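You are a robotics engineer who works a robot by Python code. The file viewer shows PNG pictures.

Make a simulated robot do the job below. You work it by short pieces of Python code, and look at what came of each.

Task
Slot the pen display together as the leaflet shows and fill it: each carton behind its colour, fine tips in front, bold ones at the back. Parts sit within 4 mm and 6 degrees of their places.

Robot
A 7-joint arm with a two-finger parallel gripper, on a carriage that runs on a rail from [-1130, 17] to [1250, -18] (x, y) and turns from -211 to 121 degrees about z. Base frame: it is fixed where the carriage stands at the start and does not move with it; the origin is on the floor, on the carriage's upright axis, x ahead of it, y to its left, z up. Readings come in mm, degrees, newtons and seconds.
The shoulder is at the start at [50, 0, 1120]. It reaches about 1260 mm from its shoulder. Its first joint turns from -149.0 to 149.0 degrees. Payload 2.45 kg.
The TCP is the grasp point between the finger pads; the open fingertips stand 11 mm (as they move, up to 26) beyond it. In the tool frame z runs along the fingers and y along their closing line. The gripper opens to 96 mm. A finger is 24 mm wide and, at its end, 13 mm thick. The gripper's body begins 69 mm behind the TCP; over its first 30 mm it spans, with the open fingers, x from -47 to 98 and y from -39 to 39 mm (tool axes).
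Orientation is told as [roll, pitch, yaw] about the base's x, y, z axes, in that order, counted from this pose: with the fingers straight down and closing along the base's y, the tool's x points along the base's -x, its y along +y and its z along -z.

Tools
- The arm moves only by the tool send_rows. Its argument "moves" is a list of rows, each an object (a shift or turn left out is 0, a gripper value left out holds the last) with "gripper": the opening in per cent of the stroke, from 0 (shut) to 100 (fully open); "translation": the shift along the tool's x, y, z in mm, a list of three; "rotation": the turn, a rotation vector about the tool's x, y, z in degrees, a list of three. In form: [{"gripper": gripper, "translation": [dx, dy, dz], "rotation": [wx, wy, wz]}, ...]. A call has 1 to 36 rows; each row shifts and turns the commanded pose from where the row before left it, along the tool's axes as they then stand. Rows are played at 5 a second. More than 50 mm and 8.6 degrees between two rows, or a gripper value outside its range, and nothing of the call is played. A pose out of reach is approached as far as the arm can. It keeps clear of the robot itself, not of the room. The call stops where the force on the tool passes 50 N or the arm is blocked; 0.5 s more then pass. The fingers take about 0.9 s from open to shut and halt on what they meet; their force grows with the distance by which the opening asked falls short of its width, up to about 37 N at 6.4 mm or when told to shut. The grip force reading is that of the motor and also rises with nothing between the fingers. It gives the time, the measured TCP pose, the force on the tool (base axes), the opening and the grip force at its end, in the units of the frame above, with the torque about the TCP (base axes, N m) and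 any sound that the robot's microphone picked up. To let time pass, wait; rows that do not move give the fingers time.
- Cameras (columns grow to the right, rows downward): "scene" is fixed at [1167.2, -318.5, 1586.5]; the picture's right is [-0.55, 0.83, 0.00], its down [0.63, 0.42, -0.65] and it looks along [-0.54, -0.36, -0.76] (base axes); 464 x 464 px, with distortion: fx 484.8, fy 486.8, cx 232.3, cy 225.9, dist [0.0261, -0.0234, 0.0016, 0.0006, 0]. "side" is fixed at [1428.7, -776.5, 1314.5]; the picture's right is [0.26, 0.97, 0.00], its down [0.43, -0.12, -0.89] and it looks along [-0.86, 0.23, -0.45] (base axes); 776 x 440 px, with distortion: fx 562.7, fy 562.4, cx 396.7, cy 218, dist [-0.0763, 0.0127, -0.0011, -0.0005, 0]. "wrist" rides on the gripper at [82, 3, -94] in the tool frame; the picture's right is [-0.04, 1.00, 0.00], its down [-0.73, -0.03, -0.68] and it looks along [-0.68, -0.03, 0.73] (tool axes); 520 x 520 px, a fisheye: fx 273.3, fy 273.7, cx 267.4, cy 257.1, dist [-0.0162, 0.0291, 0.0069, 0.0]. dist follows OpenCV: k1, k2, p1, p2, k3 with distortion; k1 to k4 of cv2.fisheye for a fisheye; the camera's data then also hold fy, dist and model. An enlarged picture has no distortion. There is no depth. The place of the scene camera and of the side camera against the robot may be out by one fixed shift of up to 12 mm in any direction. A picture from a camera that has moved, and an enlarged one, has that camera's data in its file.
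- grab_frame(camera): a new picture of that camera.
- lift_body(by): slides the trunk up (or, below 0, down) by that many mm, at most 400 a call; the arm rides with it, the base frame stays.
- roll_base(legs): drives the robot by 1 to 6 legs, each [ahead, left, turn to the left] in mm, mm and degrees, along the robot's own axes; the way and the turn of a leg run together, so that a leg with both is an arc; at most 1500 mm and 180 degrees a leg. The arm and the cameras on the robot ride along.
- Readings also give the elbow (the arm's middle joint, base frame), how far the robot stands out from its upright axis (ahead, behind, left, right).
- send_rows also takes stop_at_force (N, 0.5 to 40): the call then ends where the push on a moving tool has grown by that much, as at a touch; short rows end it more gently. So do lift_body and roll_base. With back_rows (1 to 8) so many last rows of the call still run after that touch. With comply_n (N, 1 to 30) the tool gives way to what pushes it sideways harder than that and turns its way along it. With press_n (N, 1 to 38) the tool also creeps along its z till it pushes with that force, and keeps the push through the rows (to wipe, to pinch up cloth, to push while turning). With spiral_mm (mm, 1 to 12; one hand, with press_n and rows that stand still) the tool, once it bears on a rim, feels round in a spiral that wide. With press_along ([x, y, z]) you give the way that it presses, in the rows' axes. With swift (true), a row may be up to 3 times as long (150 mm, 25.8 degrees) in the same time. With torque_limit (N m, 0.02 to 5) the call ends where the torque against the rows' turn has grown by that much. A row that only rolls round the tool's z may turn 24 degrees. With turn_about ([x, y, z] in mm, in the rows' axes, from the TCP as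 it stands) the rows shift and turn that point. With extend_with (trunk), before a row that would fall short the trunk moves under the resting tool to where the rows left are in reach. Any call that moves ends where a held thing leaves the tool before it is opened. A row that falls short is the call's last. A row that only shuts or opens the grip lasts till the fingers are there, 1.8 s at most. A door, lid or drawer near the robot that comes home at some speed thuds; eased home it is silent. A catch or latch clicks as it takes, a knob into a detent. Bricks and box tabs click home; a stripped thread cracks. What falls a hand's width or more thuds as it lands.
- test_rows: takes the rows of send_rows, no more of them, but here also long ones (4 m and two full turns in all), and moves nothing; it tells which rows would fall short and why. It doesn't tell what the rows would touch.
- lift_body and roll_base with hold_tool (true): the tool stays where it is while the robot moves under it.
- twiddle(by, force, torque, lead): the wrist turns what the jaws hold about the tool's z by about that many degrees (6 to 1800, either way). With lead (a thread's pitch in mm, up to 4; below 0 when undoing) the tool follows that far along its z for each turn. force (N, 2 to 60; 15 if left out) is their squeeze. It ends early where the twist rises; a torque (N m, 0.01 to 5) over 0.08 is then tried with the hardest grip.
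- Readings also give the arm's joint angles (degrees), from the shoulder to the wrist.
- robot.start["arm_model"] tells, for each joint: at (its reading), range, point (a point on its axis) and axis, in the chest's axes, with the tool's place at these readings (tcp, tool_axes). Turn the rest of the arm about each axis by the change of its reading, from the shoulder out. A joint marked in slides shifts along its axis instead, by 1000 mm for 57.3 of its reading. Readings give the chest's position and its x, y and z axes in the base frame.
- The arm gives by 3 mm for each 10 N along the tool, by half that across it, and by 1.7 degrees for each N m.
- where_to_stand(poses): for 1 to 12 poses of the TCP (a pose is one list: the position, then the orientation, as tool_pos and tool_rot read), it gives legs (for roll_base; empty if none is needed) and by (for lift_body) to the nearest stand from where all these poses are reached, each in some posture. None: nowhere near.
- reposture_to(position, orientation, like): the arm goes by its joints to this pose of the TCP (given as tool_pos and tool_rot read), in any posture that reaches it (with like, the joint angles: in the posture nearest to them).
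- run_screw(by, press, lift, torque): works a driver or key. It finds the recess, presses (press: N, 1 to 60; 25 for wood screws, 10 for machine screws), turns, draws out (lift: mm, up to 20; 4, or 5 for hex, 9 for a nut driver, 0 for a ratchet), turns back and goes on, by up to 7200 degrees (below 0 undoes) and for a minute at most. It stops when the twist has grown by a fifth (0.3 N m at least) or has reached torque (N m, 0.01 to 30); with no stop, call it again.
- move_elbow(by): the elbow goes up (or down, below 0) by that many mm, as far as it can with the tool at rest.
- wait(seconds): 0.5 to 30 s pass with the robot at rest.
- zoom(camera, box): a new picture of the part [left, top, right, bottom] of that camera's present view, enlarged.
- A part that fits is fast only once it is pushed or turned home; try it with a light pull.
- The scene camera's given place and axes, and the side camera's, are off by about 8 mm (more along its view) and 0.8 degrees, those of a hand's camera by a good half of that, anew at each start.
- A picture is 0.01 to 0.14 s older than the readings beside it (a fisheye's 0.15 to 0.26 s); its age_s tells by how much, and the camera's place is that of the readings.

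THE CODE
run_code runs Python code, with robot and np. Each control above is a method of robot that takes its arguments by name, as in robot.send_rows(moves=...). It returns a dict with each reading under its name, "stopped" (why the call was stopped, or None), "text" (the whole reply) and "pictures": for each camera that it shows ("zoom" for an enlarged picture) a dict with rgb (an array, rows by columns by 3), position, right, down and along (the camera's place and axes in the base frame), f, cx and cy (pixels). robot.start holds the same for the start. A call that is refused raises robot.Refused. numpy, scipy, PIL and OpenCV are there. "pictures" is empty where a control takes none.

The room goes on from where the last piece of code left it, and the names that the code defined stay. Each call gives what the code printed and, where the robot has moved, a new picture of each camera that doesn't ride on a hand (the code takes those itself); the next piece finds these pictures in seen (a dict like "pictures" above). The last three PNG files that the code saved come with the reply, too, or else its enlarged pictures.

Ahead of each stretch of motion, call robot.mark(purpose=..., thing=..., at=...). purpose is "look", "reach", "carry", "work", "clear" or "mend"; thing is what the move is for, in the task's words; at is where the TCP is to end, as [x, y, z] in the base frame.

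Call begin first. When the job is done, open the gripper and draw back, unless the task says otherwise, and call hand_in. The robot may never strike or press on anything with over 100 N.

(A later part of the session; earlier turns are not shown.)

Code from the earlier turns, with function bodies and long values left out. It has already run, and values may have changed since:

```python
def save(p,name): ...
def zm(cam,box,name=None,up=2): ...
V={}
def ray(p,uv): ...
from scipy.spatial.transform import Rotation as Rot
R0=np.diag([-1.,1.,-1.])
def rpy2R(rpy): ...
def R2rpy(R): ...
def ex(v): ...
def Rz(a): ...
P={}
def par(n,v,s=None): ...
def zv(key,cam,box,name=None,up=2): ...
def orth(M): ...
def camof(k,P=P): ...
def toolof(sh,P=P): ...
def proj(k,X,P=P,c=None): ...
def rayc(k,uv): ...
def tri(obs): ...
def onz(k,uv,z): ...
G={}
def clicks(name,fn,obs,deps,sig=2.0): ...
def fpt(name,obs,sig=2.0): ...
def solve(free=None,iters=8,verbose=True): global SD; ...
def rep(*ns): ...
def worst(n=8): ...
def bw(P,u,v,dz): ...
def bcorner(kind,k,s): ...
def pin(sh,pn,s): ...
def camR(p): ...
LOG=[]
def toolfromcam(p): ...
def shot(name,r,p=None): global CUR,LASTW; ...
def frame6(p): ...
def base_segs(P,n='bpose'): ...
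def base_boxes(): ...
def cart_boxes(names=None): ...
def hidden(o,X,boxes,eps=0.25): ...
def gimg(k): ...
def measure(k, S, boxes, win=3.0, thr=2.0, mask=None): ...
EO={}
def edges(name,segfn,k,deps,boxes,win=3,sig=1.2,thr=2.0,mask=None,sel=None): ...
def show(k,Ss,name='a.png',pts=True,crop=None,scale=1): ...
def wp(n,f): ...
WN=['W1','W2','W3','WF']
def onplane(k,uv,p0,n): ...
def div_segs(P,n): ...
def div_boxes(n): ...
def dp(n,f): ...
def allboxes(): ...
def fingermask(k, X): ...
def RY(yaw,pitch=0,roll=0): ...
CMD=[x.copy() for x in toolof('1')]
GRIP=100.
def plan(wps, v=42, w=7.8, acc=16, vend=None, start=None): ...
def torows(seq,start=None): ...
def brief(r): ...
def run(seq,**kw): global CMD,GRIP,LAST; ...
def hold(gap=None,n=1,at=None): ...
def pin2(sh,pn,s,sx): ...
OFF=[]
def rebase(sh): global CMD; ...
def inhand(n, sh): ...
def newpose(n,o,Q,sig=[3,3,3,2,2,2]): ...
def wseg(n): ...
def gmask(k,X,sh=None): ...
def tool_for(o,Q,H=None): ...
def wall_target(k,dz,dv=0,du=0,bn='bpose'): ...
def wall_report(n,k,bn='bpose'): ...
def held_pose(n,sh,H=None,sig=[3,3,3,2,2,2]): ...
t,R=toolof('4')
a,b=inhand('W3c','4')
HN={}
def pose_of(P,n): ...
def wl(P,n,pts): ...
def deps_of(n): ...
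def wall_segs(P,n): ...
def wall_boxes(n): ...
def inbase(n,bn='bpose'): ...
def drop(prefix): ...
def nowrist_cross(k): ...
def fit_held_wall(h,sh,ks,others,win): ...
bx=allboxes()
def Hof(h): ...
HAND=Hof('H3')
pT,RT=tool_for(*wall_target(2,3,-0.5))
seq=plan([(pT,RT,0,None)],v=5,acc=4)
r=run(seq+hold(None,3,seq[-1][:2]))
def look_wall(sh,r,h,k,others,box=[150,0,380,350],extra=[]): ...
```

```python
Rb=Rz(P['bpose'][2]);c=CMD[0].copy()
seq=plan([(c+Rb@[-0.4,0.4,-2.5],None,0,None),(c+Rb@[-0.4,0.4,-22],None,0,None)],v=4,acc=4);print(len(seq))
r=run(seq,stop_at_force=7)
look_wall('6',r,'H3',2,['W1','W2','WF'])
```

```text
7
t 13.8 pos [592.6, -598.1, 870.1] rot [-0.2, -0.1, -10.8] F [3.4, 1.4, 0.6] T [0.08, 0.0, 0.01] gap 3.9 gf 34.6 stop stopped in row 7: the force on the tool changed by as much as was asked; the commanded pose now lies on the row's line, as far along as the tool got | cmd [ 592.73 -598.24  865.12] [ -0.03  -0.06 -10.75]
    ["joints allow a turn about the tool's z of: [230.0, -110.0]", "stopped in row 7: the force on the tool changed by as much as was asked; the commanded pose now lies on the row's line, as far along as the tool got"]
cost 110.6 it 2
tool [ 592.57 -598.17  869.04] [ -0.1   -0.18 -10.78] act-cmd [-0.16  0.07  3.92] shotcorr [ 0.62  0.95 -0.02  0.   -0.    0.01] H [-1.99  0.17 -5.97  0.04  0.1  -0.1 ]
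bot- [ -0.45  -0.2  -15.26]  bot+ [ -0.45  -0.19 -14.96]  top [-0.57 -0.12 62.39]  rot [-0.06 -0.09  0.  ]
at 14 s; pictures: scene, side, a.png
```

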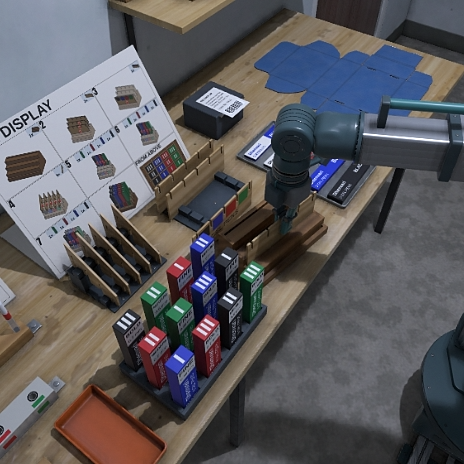

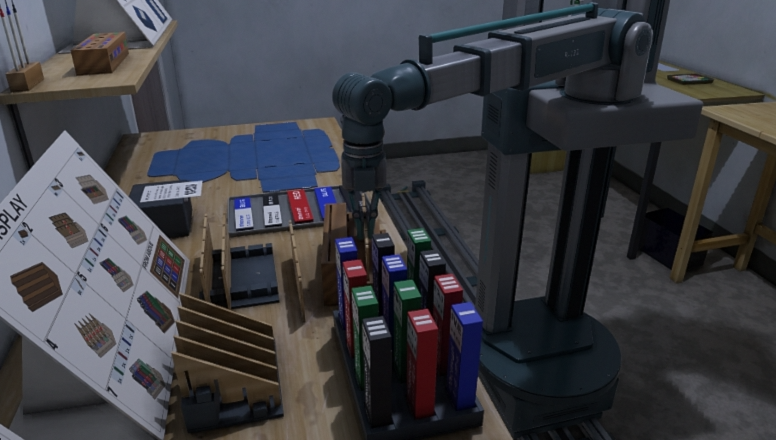

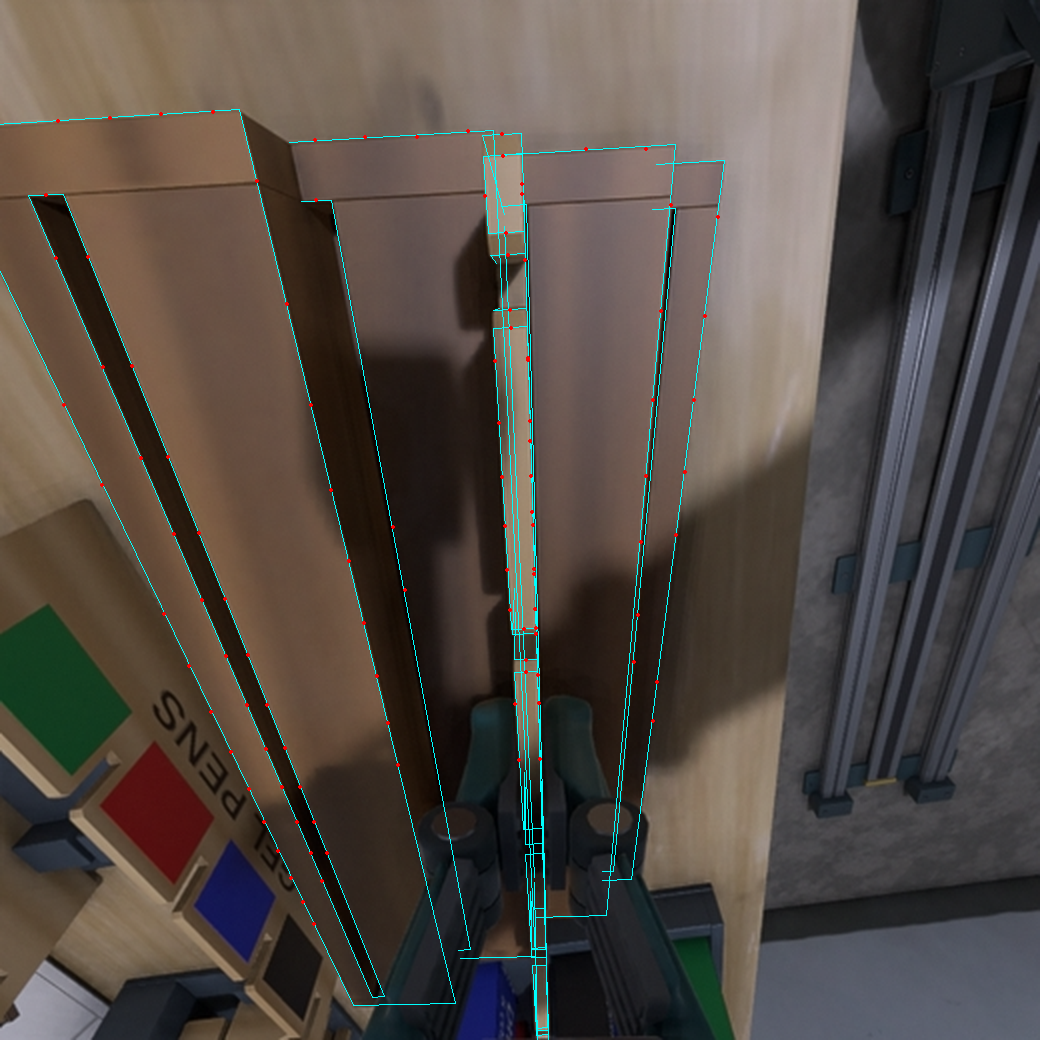

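```python
d,a=OFF[-1][1:]
CMD=[CMD[0]-d-np.array([0,0.3,0]),ex(-a)@CMD[1]];CMD[0][2]=869.2;print(CMD[0],R2rpy(CMD[1]))
o,Q=pose_of(P,('H3','6'));newpose('A2',o,Q,[.7,.7,.5,1.5,.2,.2])
w=P['W2'].copy();c=CMD[0].copy()
robot.mark(purpose='clear',thing='cross wall',at=[float(c[0]),float(c[1]),925.])
seq=hold(16,1);r=run(seq)
robot.mark(purpose='reach',thing='cross wall',at=[float(w[0]),float(w[1]),float(w[2]-5)])
seq=plan([([c[0],c[1],935],None,25,None),([w[0]+0.5,w[1],935],RY(w[5]),35,None),([w[0]+0.5,w[1],w[2]-4],None,0,None)],v=42,vend=9)
print(len(seq));r=run(seq+hold(None,1,seq[-1][:2])+hold(0,1,seq[-1][:2]))
shot('7',r);p=zv('w7a','wrist',[150,0,380,350],'b.png');p=zv('s7b','scene',[205,165,335,295],'a.png');p=zv('d7b','side',[300,180,400,290],'c.png')
```

```text
[ 590.6184988  -599.26395954  869.2       ] [ -0.24872034  -0.25139173 -10.78144044]
t 14.7 pos [591.3, -599.5, 868.8] rot [-0.2, -0.1, -10.8] F [-1.0, -0.2, 0.0] T [-0.01, -0.01, 0.04] gap 16.0 gf 0.1 stop None | cmd [ 590.62 -599.26  869.2 ] [ -0.25  -0.25 -10.78]
    ['mean force: [0.93, 0.53, 0.52]', "joints allow a turn about the tool's z of: [230.0, -110.0]"]
13
t 18.4 pos [566.6, -833.7, 851.6] rot [-0.3, -0.3, -0.7] F [-0.4, -2.7, 0.0] T [-0.12, 0.03, -0.01] gap 3.9 gf 34.6 stop None | cmd [ 567.45 -834.48  852.1 ] [ 0.    0.   -0.89]
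    ['mean force: [-0.03, -1.14, 0.08]', "joints allow a turn about the tool's z of: [240.0, -90.0]"]
at 18 s; pictures: scene, side, b.png, a.png, c.png
```

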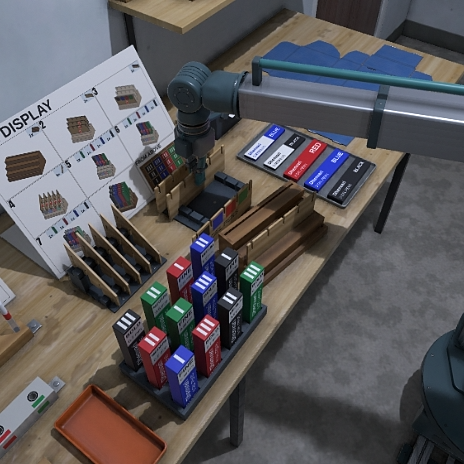

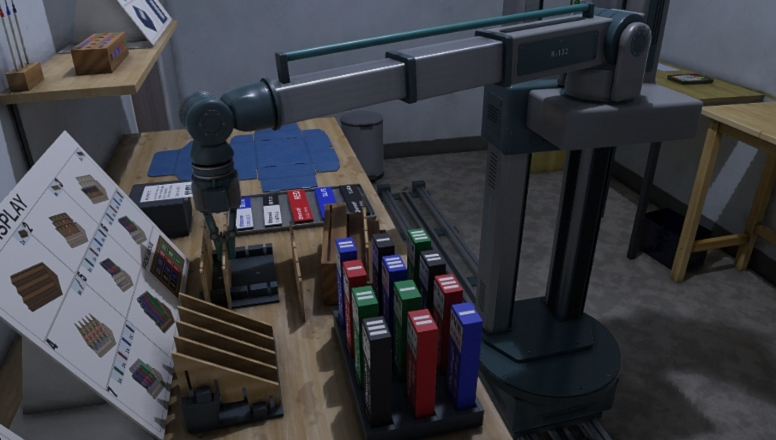

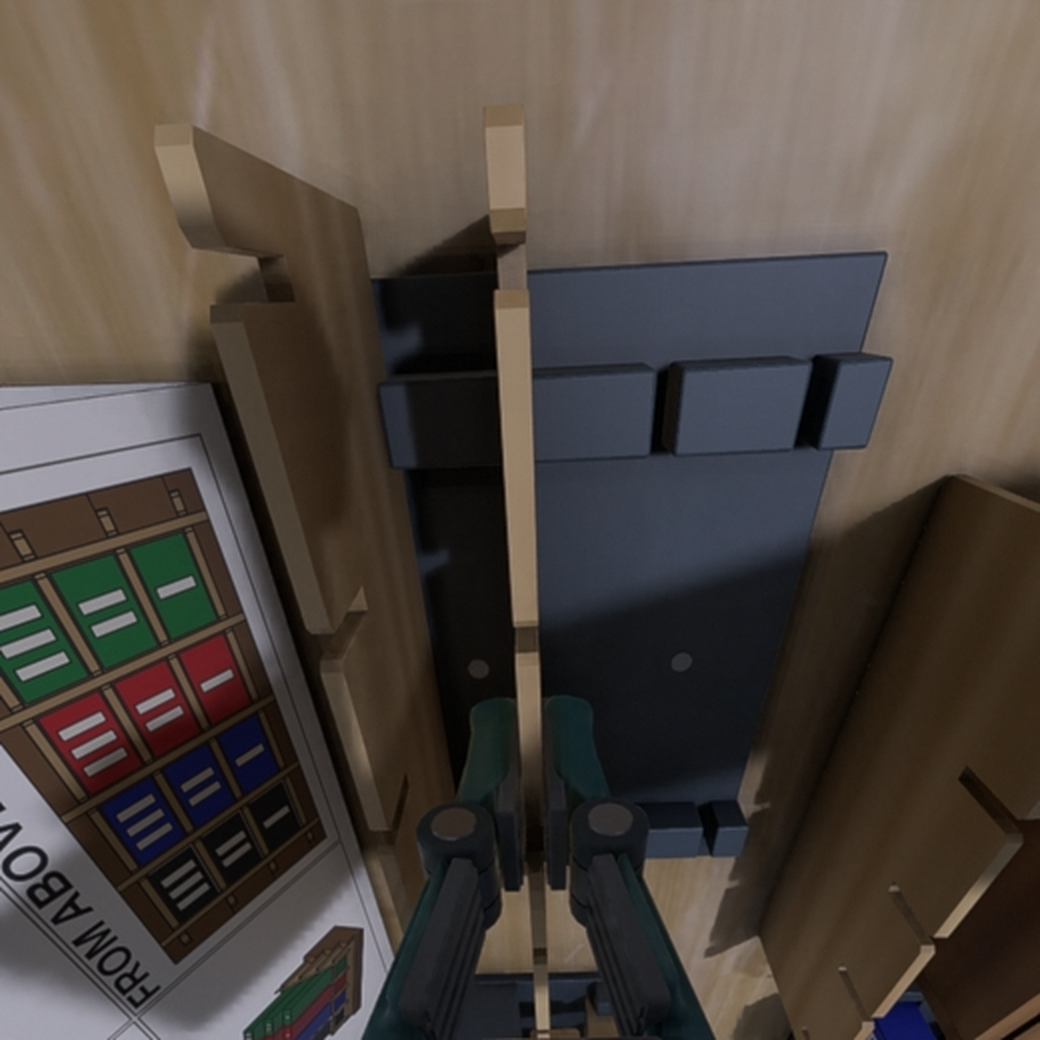

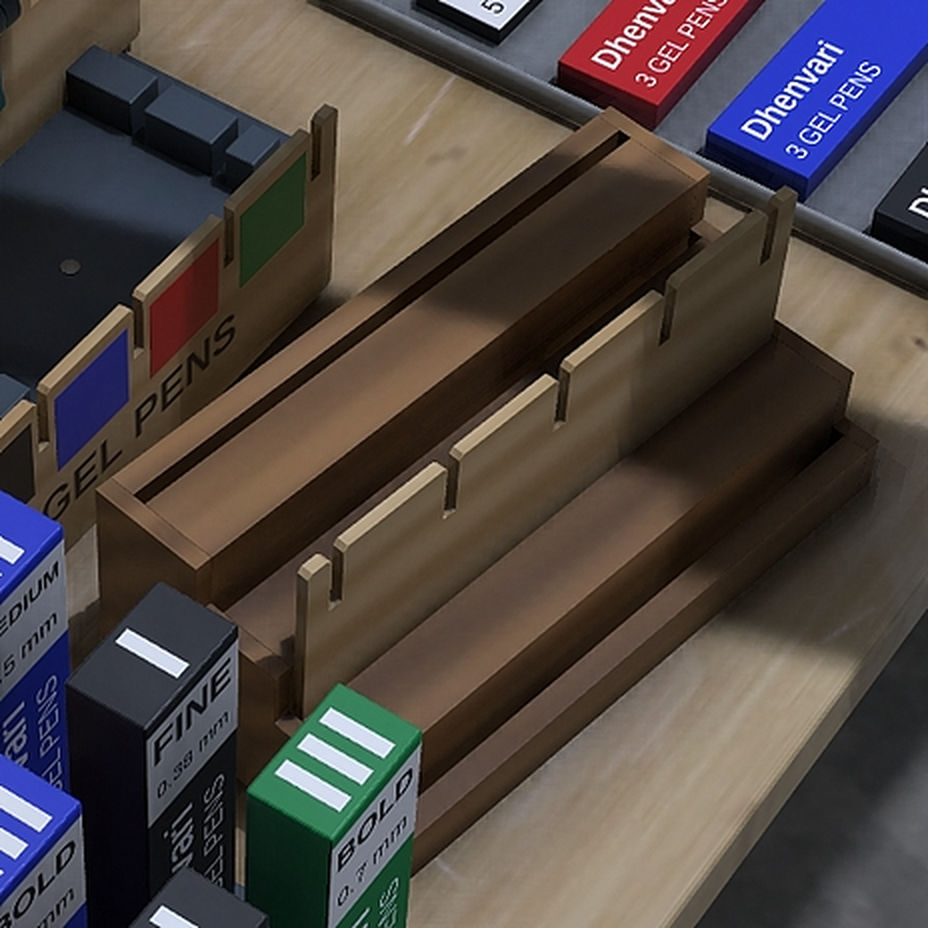

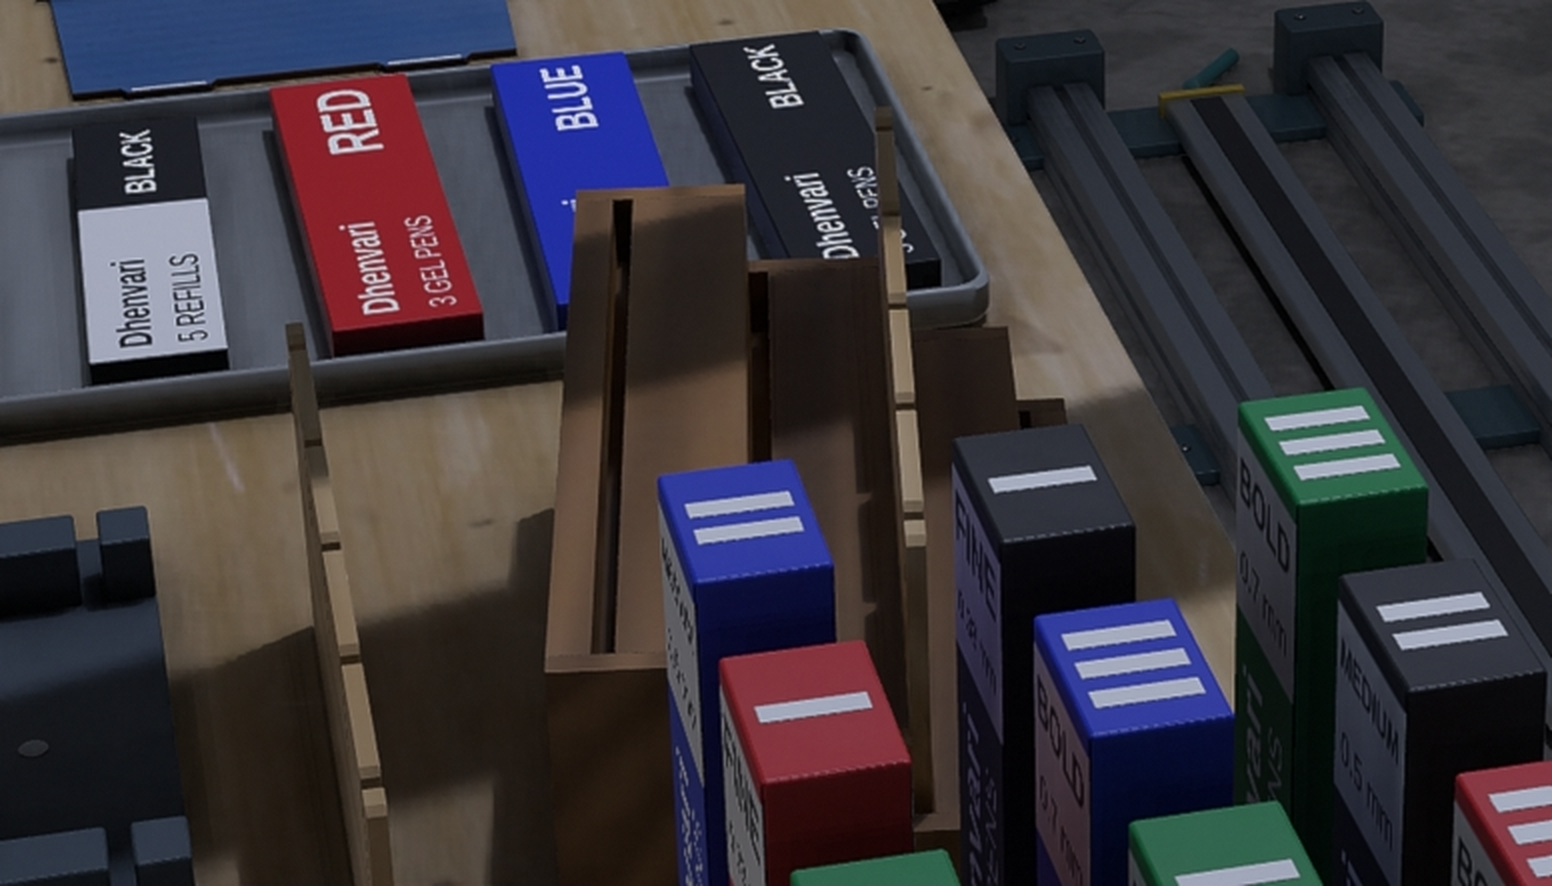

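```python
BN='bpose'
def bseg(bn): return lambda P:base_segs(P,bn)
def base_boxes(bn=None):
    L,gl,gw,pt,rs,vb,vf=P['bdim'];x,y,a,z=P[bn or BN];o=np.array([x,y,z]);R=Rz(a)
    return [(o,R,np.array([-L,-vb,-80]),np.array([L,(k+1)*pt-gw if k<3 else 3*pt+vf,-k*rs])) for k in range(4)]
def newbase(n):
    global BN
    old=BN;par(n,P[old].copy(),[3,3,1,50]);G['z'+n]=(lambda P:np.array([(P[n][3]-P['bpose'][3])/0.02]),{n,'bpose'});BN=n
for g in [g for g in G if g.endswith('@w6a') or g.endswith('@w5a')]: G.pop(g)
newbase('b7')
par('H2',[-0.5,0.2,-5.5,0,0,0],[3,1,3,1,1,1]);HN['H2']=R0.copy()
for win in (4,3,2):
    bx=sum([wall_boxes(m) for m in ['W1','WF','A2',('H2','7')]],[])+base_boxes()+cart_boxes()
    for k in ['s7b','d7b']:
        edges('base',bseg(BN),k,[BN,'bdim'],bx,win,mask=gmask);edges('A2',wseg('A2'),k,['A2','wdim'],bx,win,mask=gmask,sel=nowrist_cross(k))
    for n in ['W1','WF']: edges(n,wseg(n),'w7a',[n,'wdim'],bx,win,mask=gmask)
    fit_held_wall('H2','7',['w7a'],['W1','WF'],win+2 if win==4 else win)
    solve(free=[BN,'A2','H2','shot_7'],iters=3)
rep('bpose',BN,'H2','shot_7');wall_report('A2',2,BN);t,R=toolof('7');print(t,R2rpy(R),t-CMD[0],pose_of(P,('H2','7'))[0],P['W2'])
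show('w7a',[wall_segs(P,('H2','7')),wall_segs(P,'W1')],'a.png')
```

```text
cost 198.5 it 2
cost 112.6 it 2
cost 75.2 it 2
bpose [ 583.6  -658.27  -10.88  852.55] +- 0
b7 [ 583.14 -658.78  -10.83  852.56] +- [0.1  0.03 0.03 0.02]
H2 [-0.28  0.41 -6.66  0.16  0.4  -0.08] +- [0.05 0.11 0.58 0.09 0.55 0.09]
shot_7 [-0.05  0.26 -0.99  0.01  0.   -0.02] +- [0.03 0.05 0.09 0.03 0.04 0.03]
bot- [ -0.29   0.29 -15.15]  bot+ [ -0.29   0.2  -15.3 ]  top [-0.24 -0.16 62.27]  rot [ 0.3   0.04 -0.03]
[ 566.79442778 -833.6368471   849.56789295] [-0.18179033 -0.23916988 -0.84606982] [-0.65179559  0.84208031 -2.52924594] [ 567.04814131 -833.20801079  856.23260569] [ 566.94622337 -834.4789274   856.09713889    0.18475481   -0.00981725   -0.89344002]
at 18 s; pictures: a.png
```

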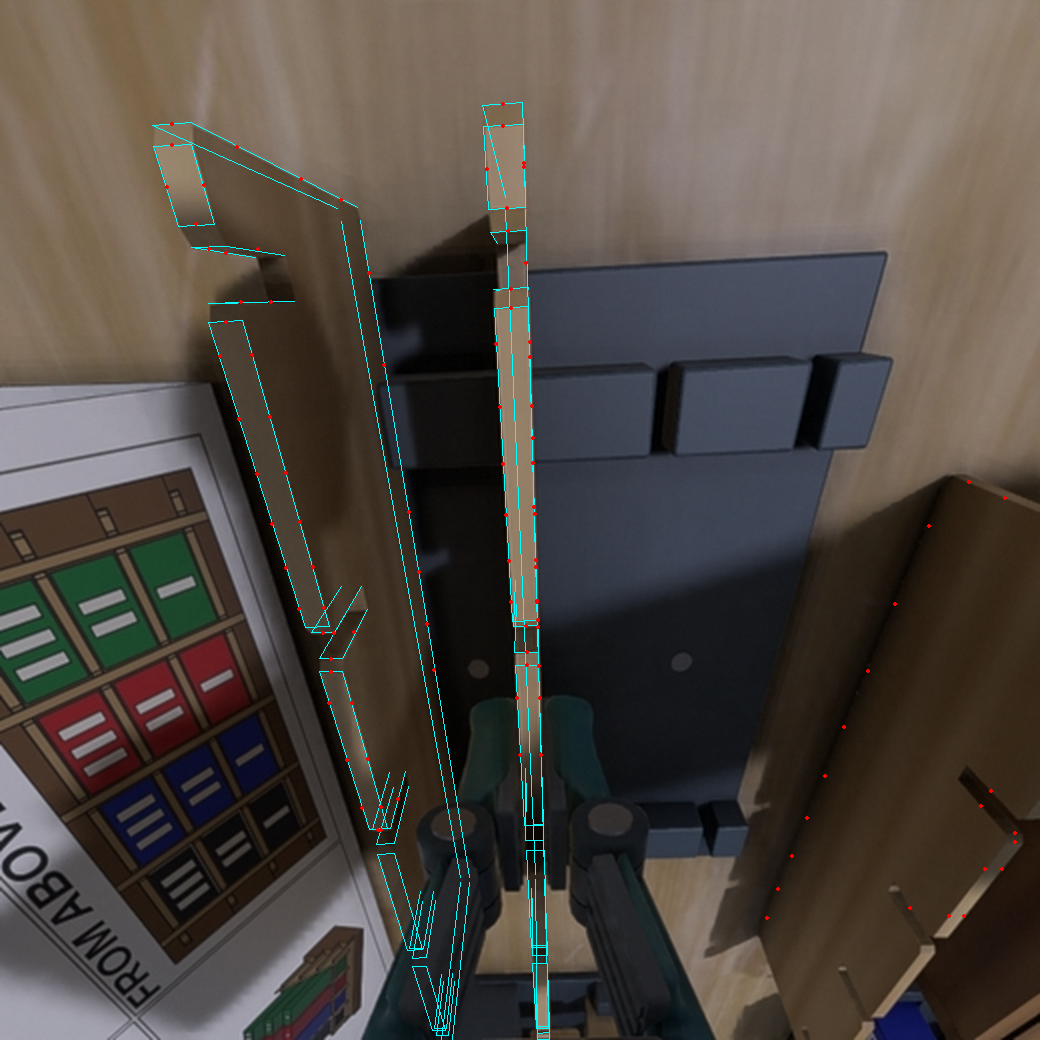

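```python
def tie_level(h,sh,z,ax=0):
    def f(P):
        o,Q=pose_of(P,(h,sh));return np.array([(o[2]-z)/0.15,np.degrees(Q[2,ax])/0.05])
    G['lvl'+h]=(f,{h,'shot_'+sh})
tie_level('H2','7',P['W2'][2]);solve(free=['H2','shot_7'],iters=3);rep('H2')
HAND=Hof('H2');HAND=(HAND[0]*[1,0,1]+[0,0.2,0],R0@ex([0.03,P['H2'][4],-0.1]))
ERRD=(np.array([2.1,1.0,-0.5]),np.array([0.25,0.14,0.04]))
def comp(p,R,E): return p-E[0],ex(-E[1])@R
pT,RT=comp(*tool_for(*wall_target(1,4,2.0,0,BN)),ERRD)
pE,_=tool_for(*wall_target(1,-15,0,0,BN))
robot.mark(purpose='carry',thing='cross wall',at=[float(x) for x in pE])
c=CMD[0].copy()
seq=plan([([c[0],c[1]-1.2,c[2]+20],None,5,None),([c[0],c[1]-1.2,c[2]+112],None,28,None),([pT[0],pT[1],c[2]+112],RT,24,None),(pT,None,0,None)],v=40,vend=10)
print(len(seq));r=run(seq+hold(None,2,seq[-1][:2]))
def look_wall(sh,r,h,k,others,box=[150,0,380,350],extra=[('s','scene',[205,130,335,270])],freebase=False):
    shot(sh,r);ks=['w'+sh+'a'];zv(ks[0],'wrist',box)
    for key,cam,b in extra: zv(key+sh,cam,b);ks.append(key+sh)
    n=(h,sh)
    if freebase: newbase('b'+sh)
    for win in (5,3,2):
        bx=sum([wall_boxes(m) for m in others+[n]],[])+base_boxes()+cart_boxes()
        for kk in ks:
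            edges('base',bseg(BN),kk,[BN,'bdim'],bx,win,mask=gmask)
        fit_held_wall(h,sh,ks,others,min(win,3))
        solve(free=['shot_'+sh,h]+([BN] if freebase else []),iters=3,verbose=win==2)
    t,R=toolof(sh);print('tool',t.round(2),R2rpy(R).round(2),'act-cmd',(t-CMD[0]).round(2),Rot.from_matrix(R@CMD[1].T).as_rotvec(degrees=True).round(2),'shotcorr',P['shot_'+sh].round(2),'H',P[h].round(2),'base',P[BN].round(2))
    wall_report(n,k,BN);show(ks[0],[wall_segs(P,n),base_segs(P,BN)],'a.png')
    if extra: show(ks[1],[wall_segs(P,n),base_segs(P,BN)],'b.png')
look_wall('8',r,'H2',1,['W1','WF','A2'])
```

```text
cost 35.0 it 2
H2 [-0.26  0.41 -6.65  0.16  0.25 -0.08] +- [0.04 0.11 0.14 0.09 0.06 0.09]
13
t 21.6 pos [587.1, -627.6, 908.8] rot [-0.5, -0.6, -10.6] F [-0.2, 0.3, 0.0] T [0.02, -0.03, 0.01] gap 3.9 gf 34.3 stop None | cmd [ 586.89 -628.01  907.94] [ -0.25  -0.44 -10.77]
    ['mean force: [0.24, -0.22, -0.33]', "joints allow a turn about the tool's z of: [230.0, -110.0]"]
cost 65.8 it 2
tool [ 585.65 -627.51  907.23] [ -0.38  -0.61 -10.56] act-cmd [-1.25  0.49 -0.71] [-0.16 -0.15  0.2 ] shotcorr [-0.77  0.96 -0.95  0.03  0.04 -0.03] H [-0.3   0.28 -6.61  0.1   0.3  -0.1 ] base [ 583.14 -658.78  -10.83  852.56]
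bot- [-2.77  0.35  3.2 ]  bot+ [-2.77  0.9   4.3 ]  top [-3.19  0.99 81.24]  rot [-0.27 -0.31  0.16]
at 22 s; pictures: scene, side, a.png, b.png
```

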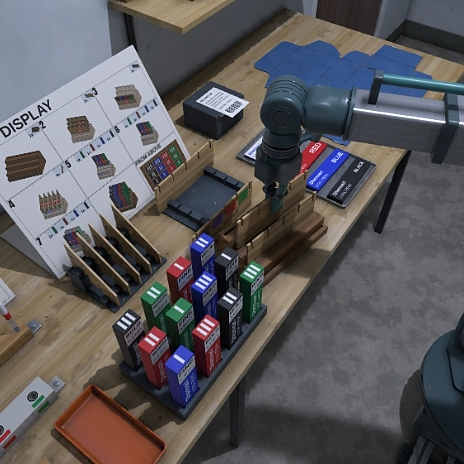

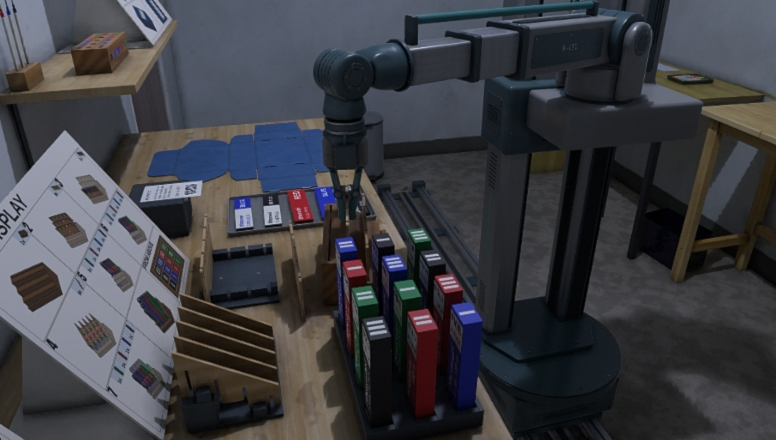

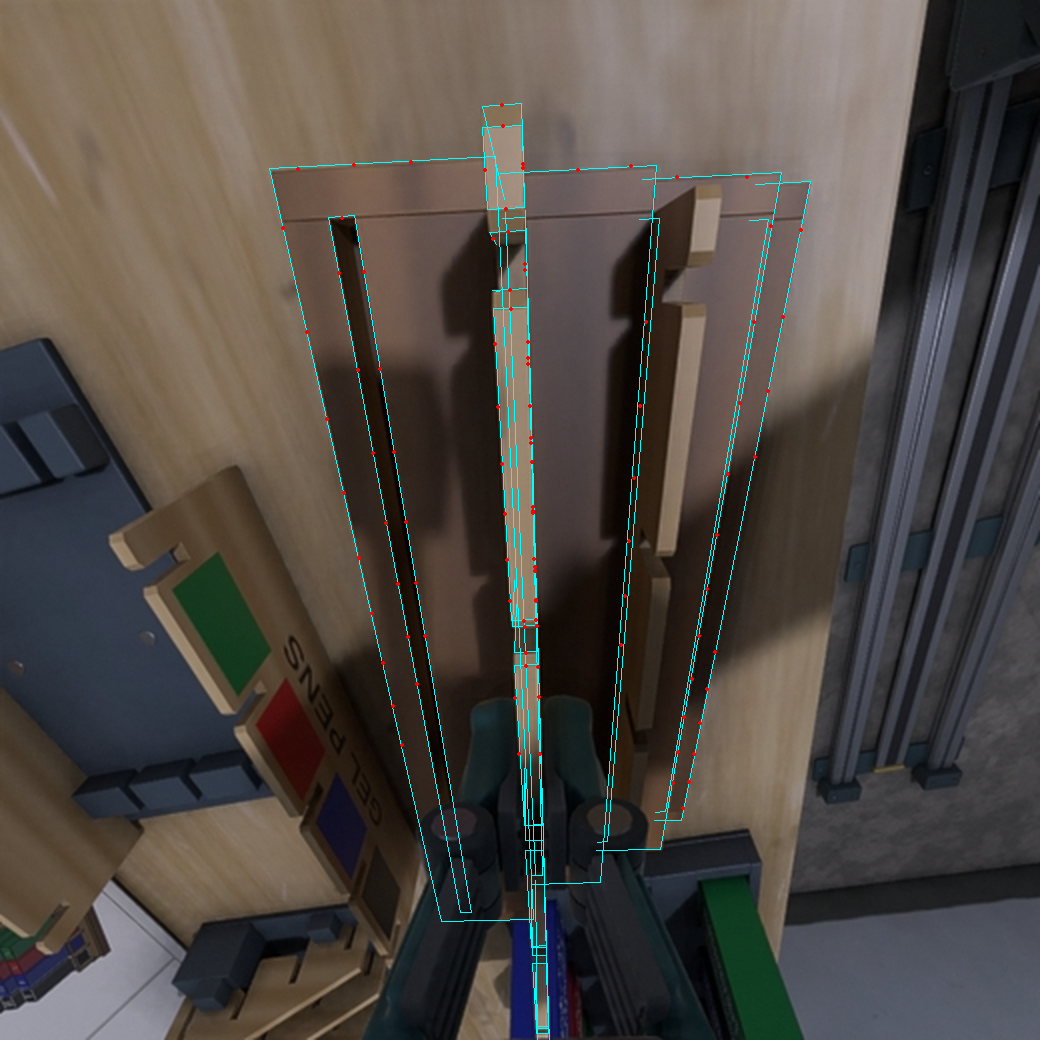

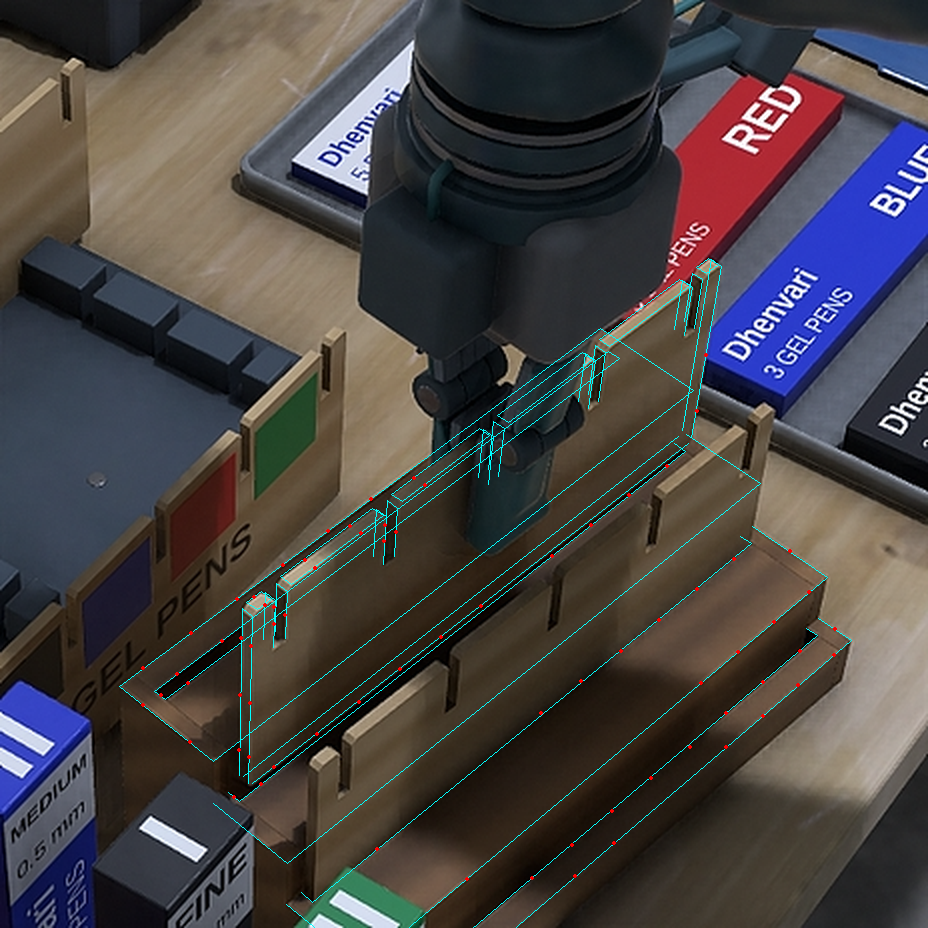

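```python
def errof(sh):
    t,R=toolof(sh);return t-CMD[0],Rot.from_matrix(R@CMD[1].T).as_rotvec(degrees=True)
E=errof('8');HAND=Hof('H2')
pT,RT=comp(*tool_for(*wall_target(1,1.5,-0.15,0,BN)),E)
seq=plan([(pT,RT,0,None)],v=5,acc=4)
r=run(seq+hold(None,2,seq[-1][:2]))
look_wall('9',r,'H2',1,['W1','WF','A2'])
```

```text
t 22.4 pos [590.0, -628.1, 907.4] rot [-0.1, -0.3, -11.2] F [0.0, 0.1, -0.1] T [0.02, 0.04, 0.0] gap 3.9 gf 34.5 stop None | cmd [ 589.78 -629.69  905.69] [  0.02  -0.12 -10.93]
    ['mean force: [-0.02, 0.21, -0.78]', "joints allow a turn about the tool's z of: [230.0, -110.0]"]
cost 86.8 it 2
tool [ 589.22 -628.52  904.92] [  0.01  -0.25 -11.09] act-cmd [-0.56  1.17 -0.77] [-0.04 -0.12 -0.17] shotcorr [-0.79 -1.03  0.14  0.01  0.01 -0.01] H [-0.31  0.24 -6.61  0.1   0.35 -0.09] base [ 583.14 -658.78  -10.83  852.56]
bot- [0.43 1.37 1.62]  bot+ [0.42 0.12 1.26]  top [ 0.57  0.59 78.94]  rot [ 0.11  0.1  -0.36]
at 22 s; pictures: scene, side, a.png, b.png
```

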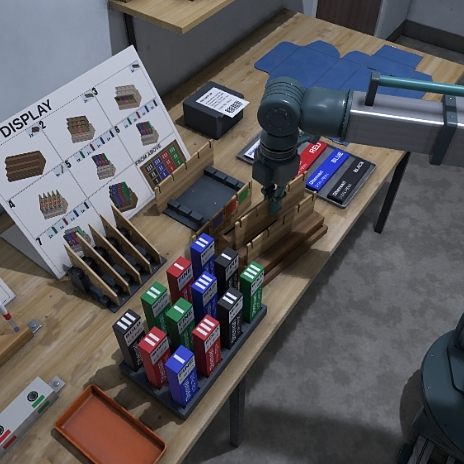

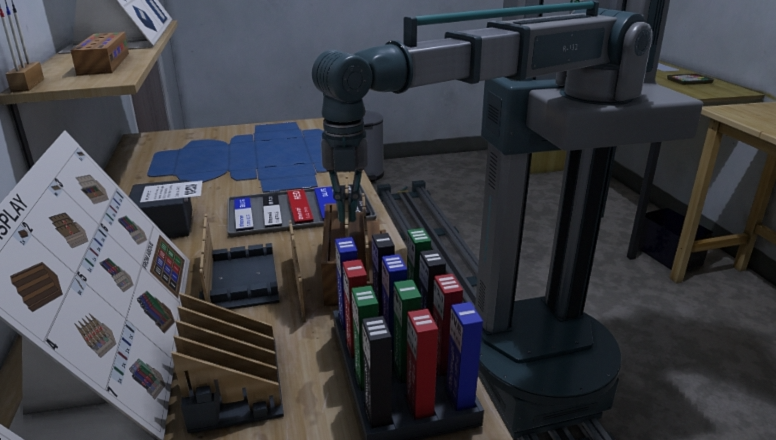

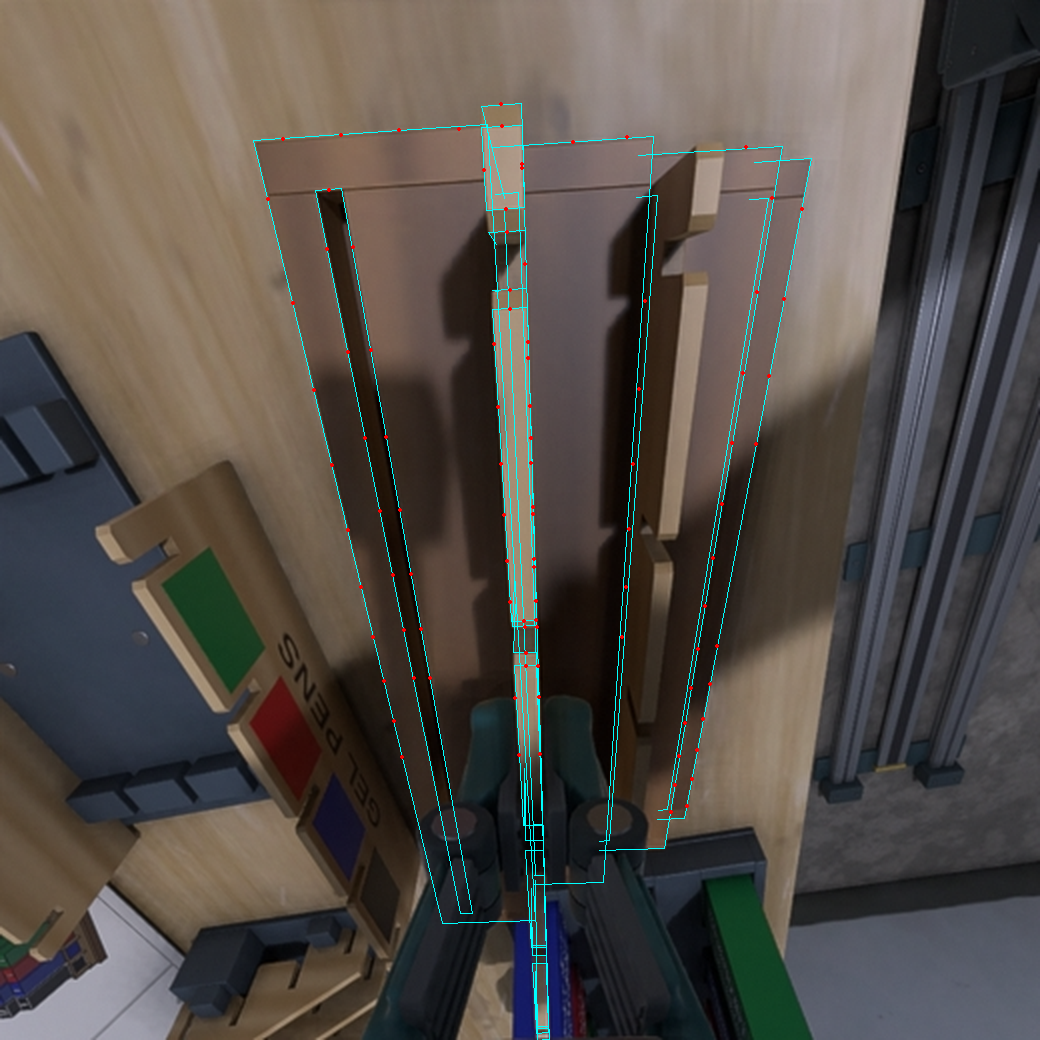

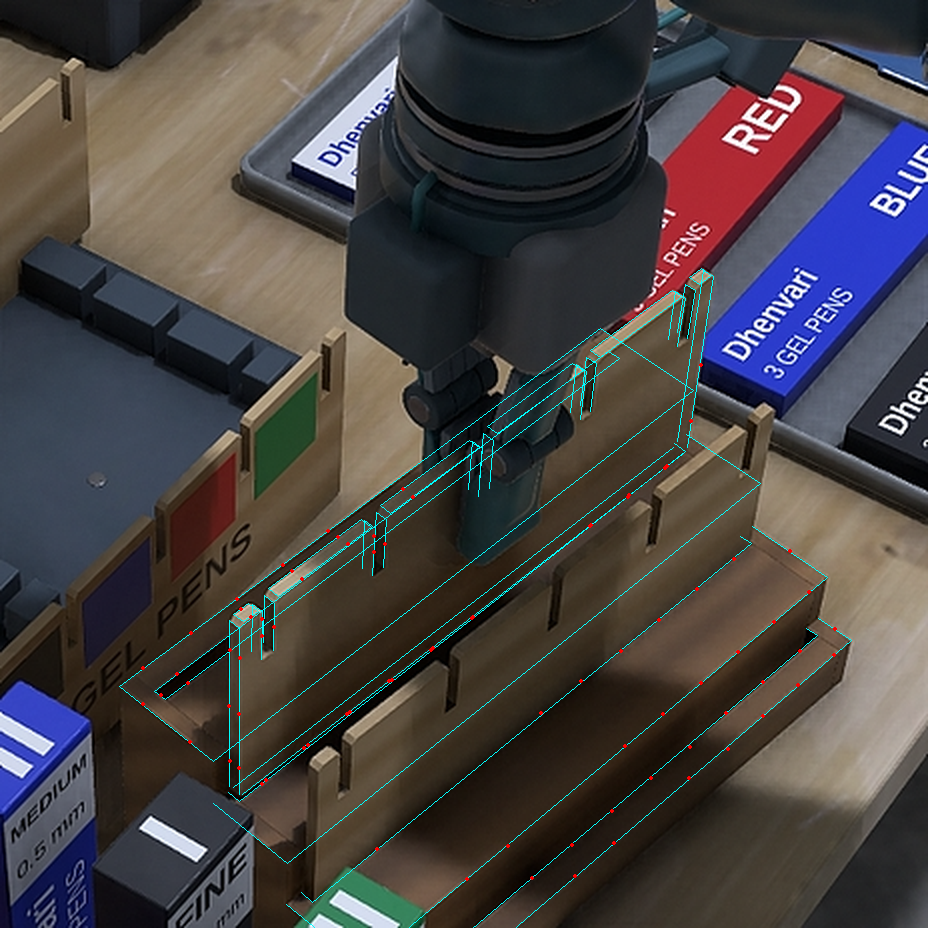

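```python
def run(seq,**kw):
    global CMD,GRIP,LAST
    start=[CMD[0].copy(),CMD[1].copy()]
    r=robot.send_rows(moves=torows(seq),**kw);LAST=r
    CMD=[seq[-1][0].copy(),seq[-1][1].copy()];GRIP=seq[-1][2]
    if r['stopped']:
        import re
        m=re.search(r'row (\d+)',r['stopped']);i=int(m.group(1))-1 if m else len(seq)-1
        # put the command on the path, as far as the tool got
        pts=[start[0]]+[s[0] for s in seq[:i+1]];Rs=[start[1]]+[s[1] for s in seq[:i+1]]
        tp=np.array(r['tool_pos'])-EB;best=None
        for j in range(len(pts)-1):
            d=pts[j+1]-pts[j];L2=d@d
            if L2<1e-9: continue
            s=np.clip((tp-pts[j])@d/L2,0,1);q=pts[j]+s*d;e=np.linalg.norm(q-tp)
            if best is None or e<best[0]: best=(e,q,Rs[j+1])
        if best: CMD=[best[1].copy(),best[2].copy()]
        GRIP=seq[i][2]
    brief(r);return r
EB=np.array([0.5,0.8,0.5])
Rb=Rz(P[BN][2]);c=CMD[0].copy();Rn=Rz(0.3)@CMD[1]
p1=c+Rb@[-0.3,-1.6,0]
seq=[(p1,Rn,GRIP),(p1,Rn,GRIP)]+plan([(p1+[0,0,-20],None,0,None)],v=4.5,acc=4,start=[p1,Rn])
r=run(seq,stop_at_force=7)
look_wall('10',r,'H2',1,['W1','WF','A2'],freebase=True)
```

```text
t 24.9 pos [589.4, -629.5, 888.8] rot [0.0, -0.4, -10.7] F [-2.4, 2.1, 0.5] T [0.03, -0.08, -0.01] gap 3.9 gf 34.9 stop stopped in row 8: the force on the tool changed by as much as was asked; the commanded pose now lies on the row's line, as far along as the tool got | cmd [ 589.19 -631.21  888.3 ] [  0.02  -0.12 -10.63]
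    ["joints allow a turn about the tool's z of: [230.0, -110.0]", "stopped in row 8: the force on the tool changed by as much as was asked; the commanded pose now lies on the row's line, as far along as the tool got"]
cost 121.9 it 2
tool [ 589.42 -629.49  888.36] [  0.04  -0.29 -10.67] act-cmd [0.23 1.72 0.06] [-0.01 -0.16 -0.05] shotcorr [-0.98 -0.13 -0.93 -0.03 -0.01 -0.04] H [-0.3   0.2  -6.62  0.12  0.38 -0.1 ] base [ 583.34 -658.93  -10.77  852.56]
bot- [  0.61  -0.02 -14.93]  bot+ [  0.61  -0.04 -15.27]  top [ 0.74 -0.25 62.39]  rot [ 0.17  0.1  -0.01]
at 25 s; pictures: scene, side, a.png, b.png
```

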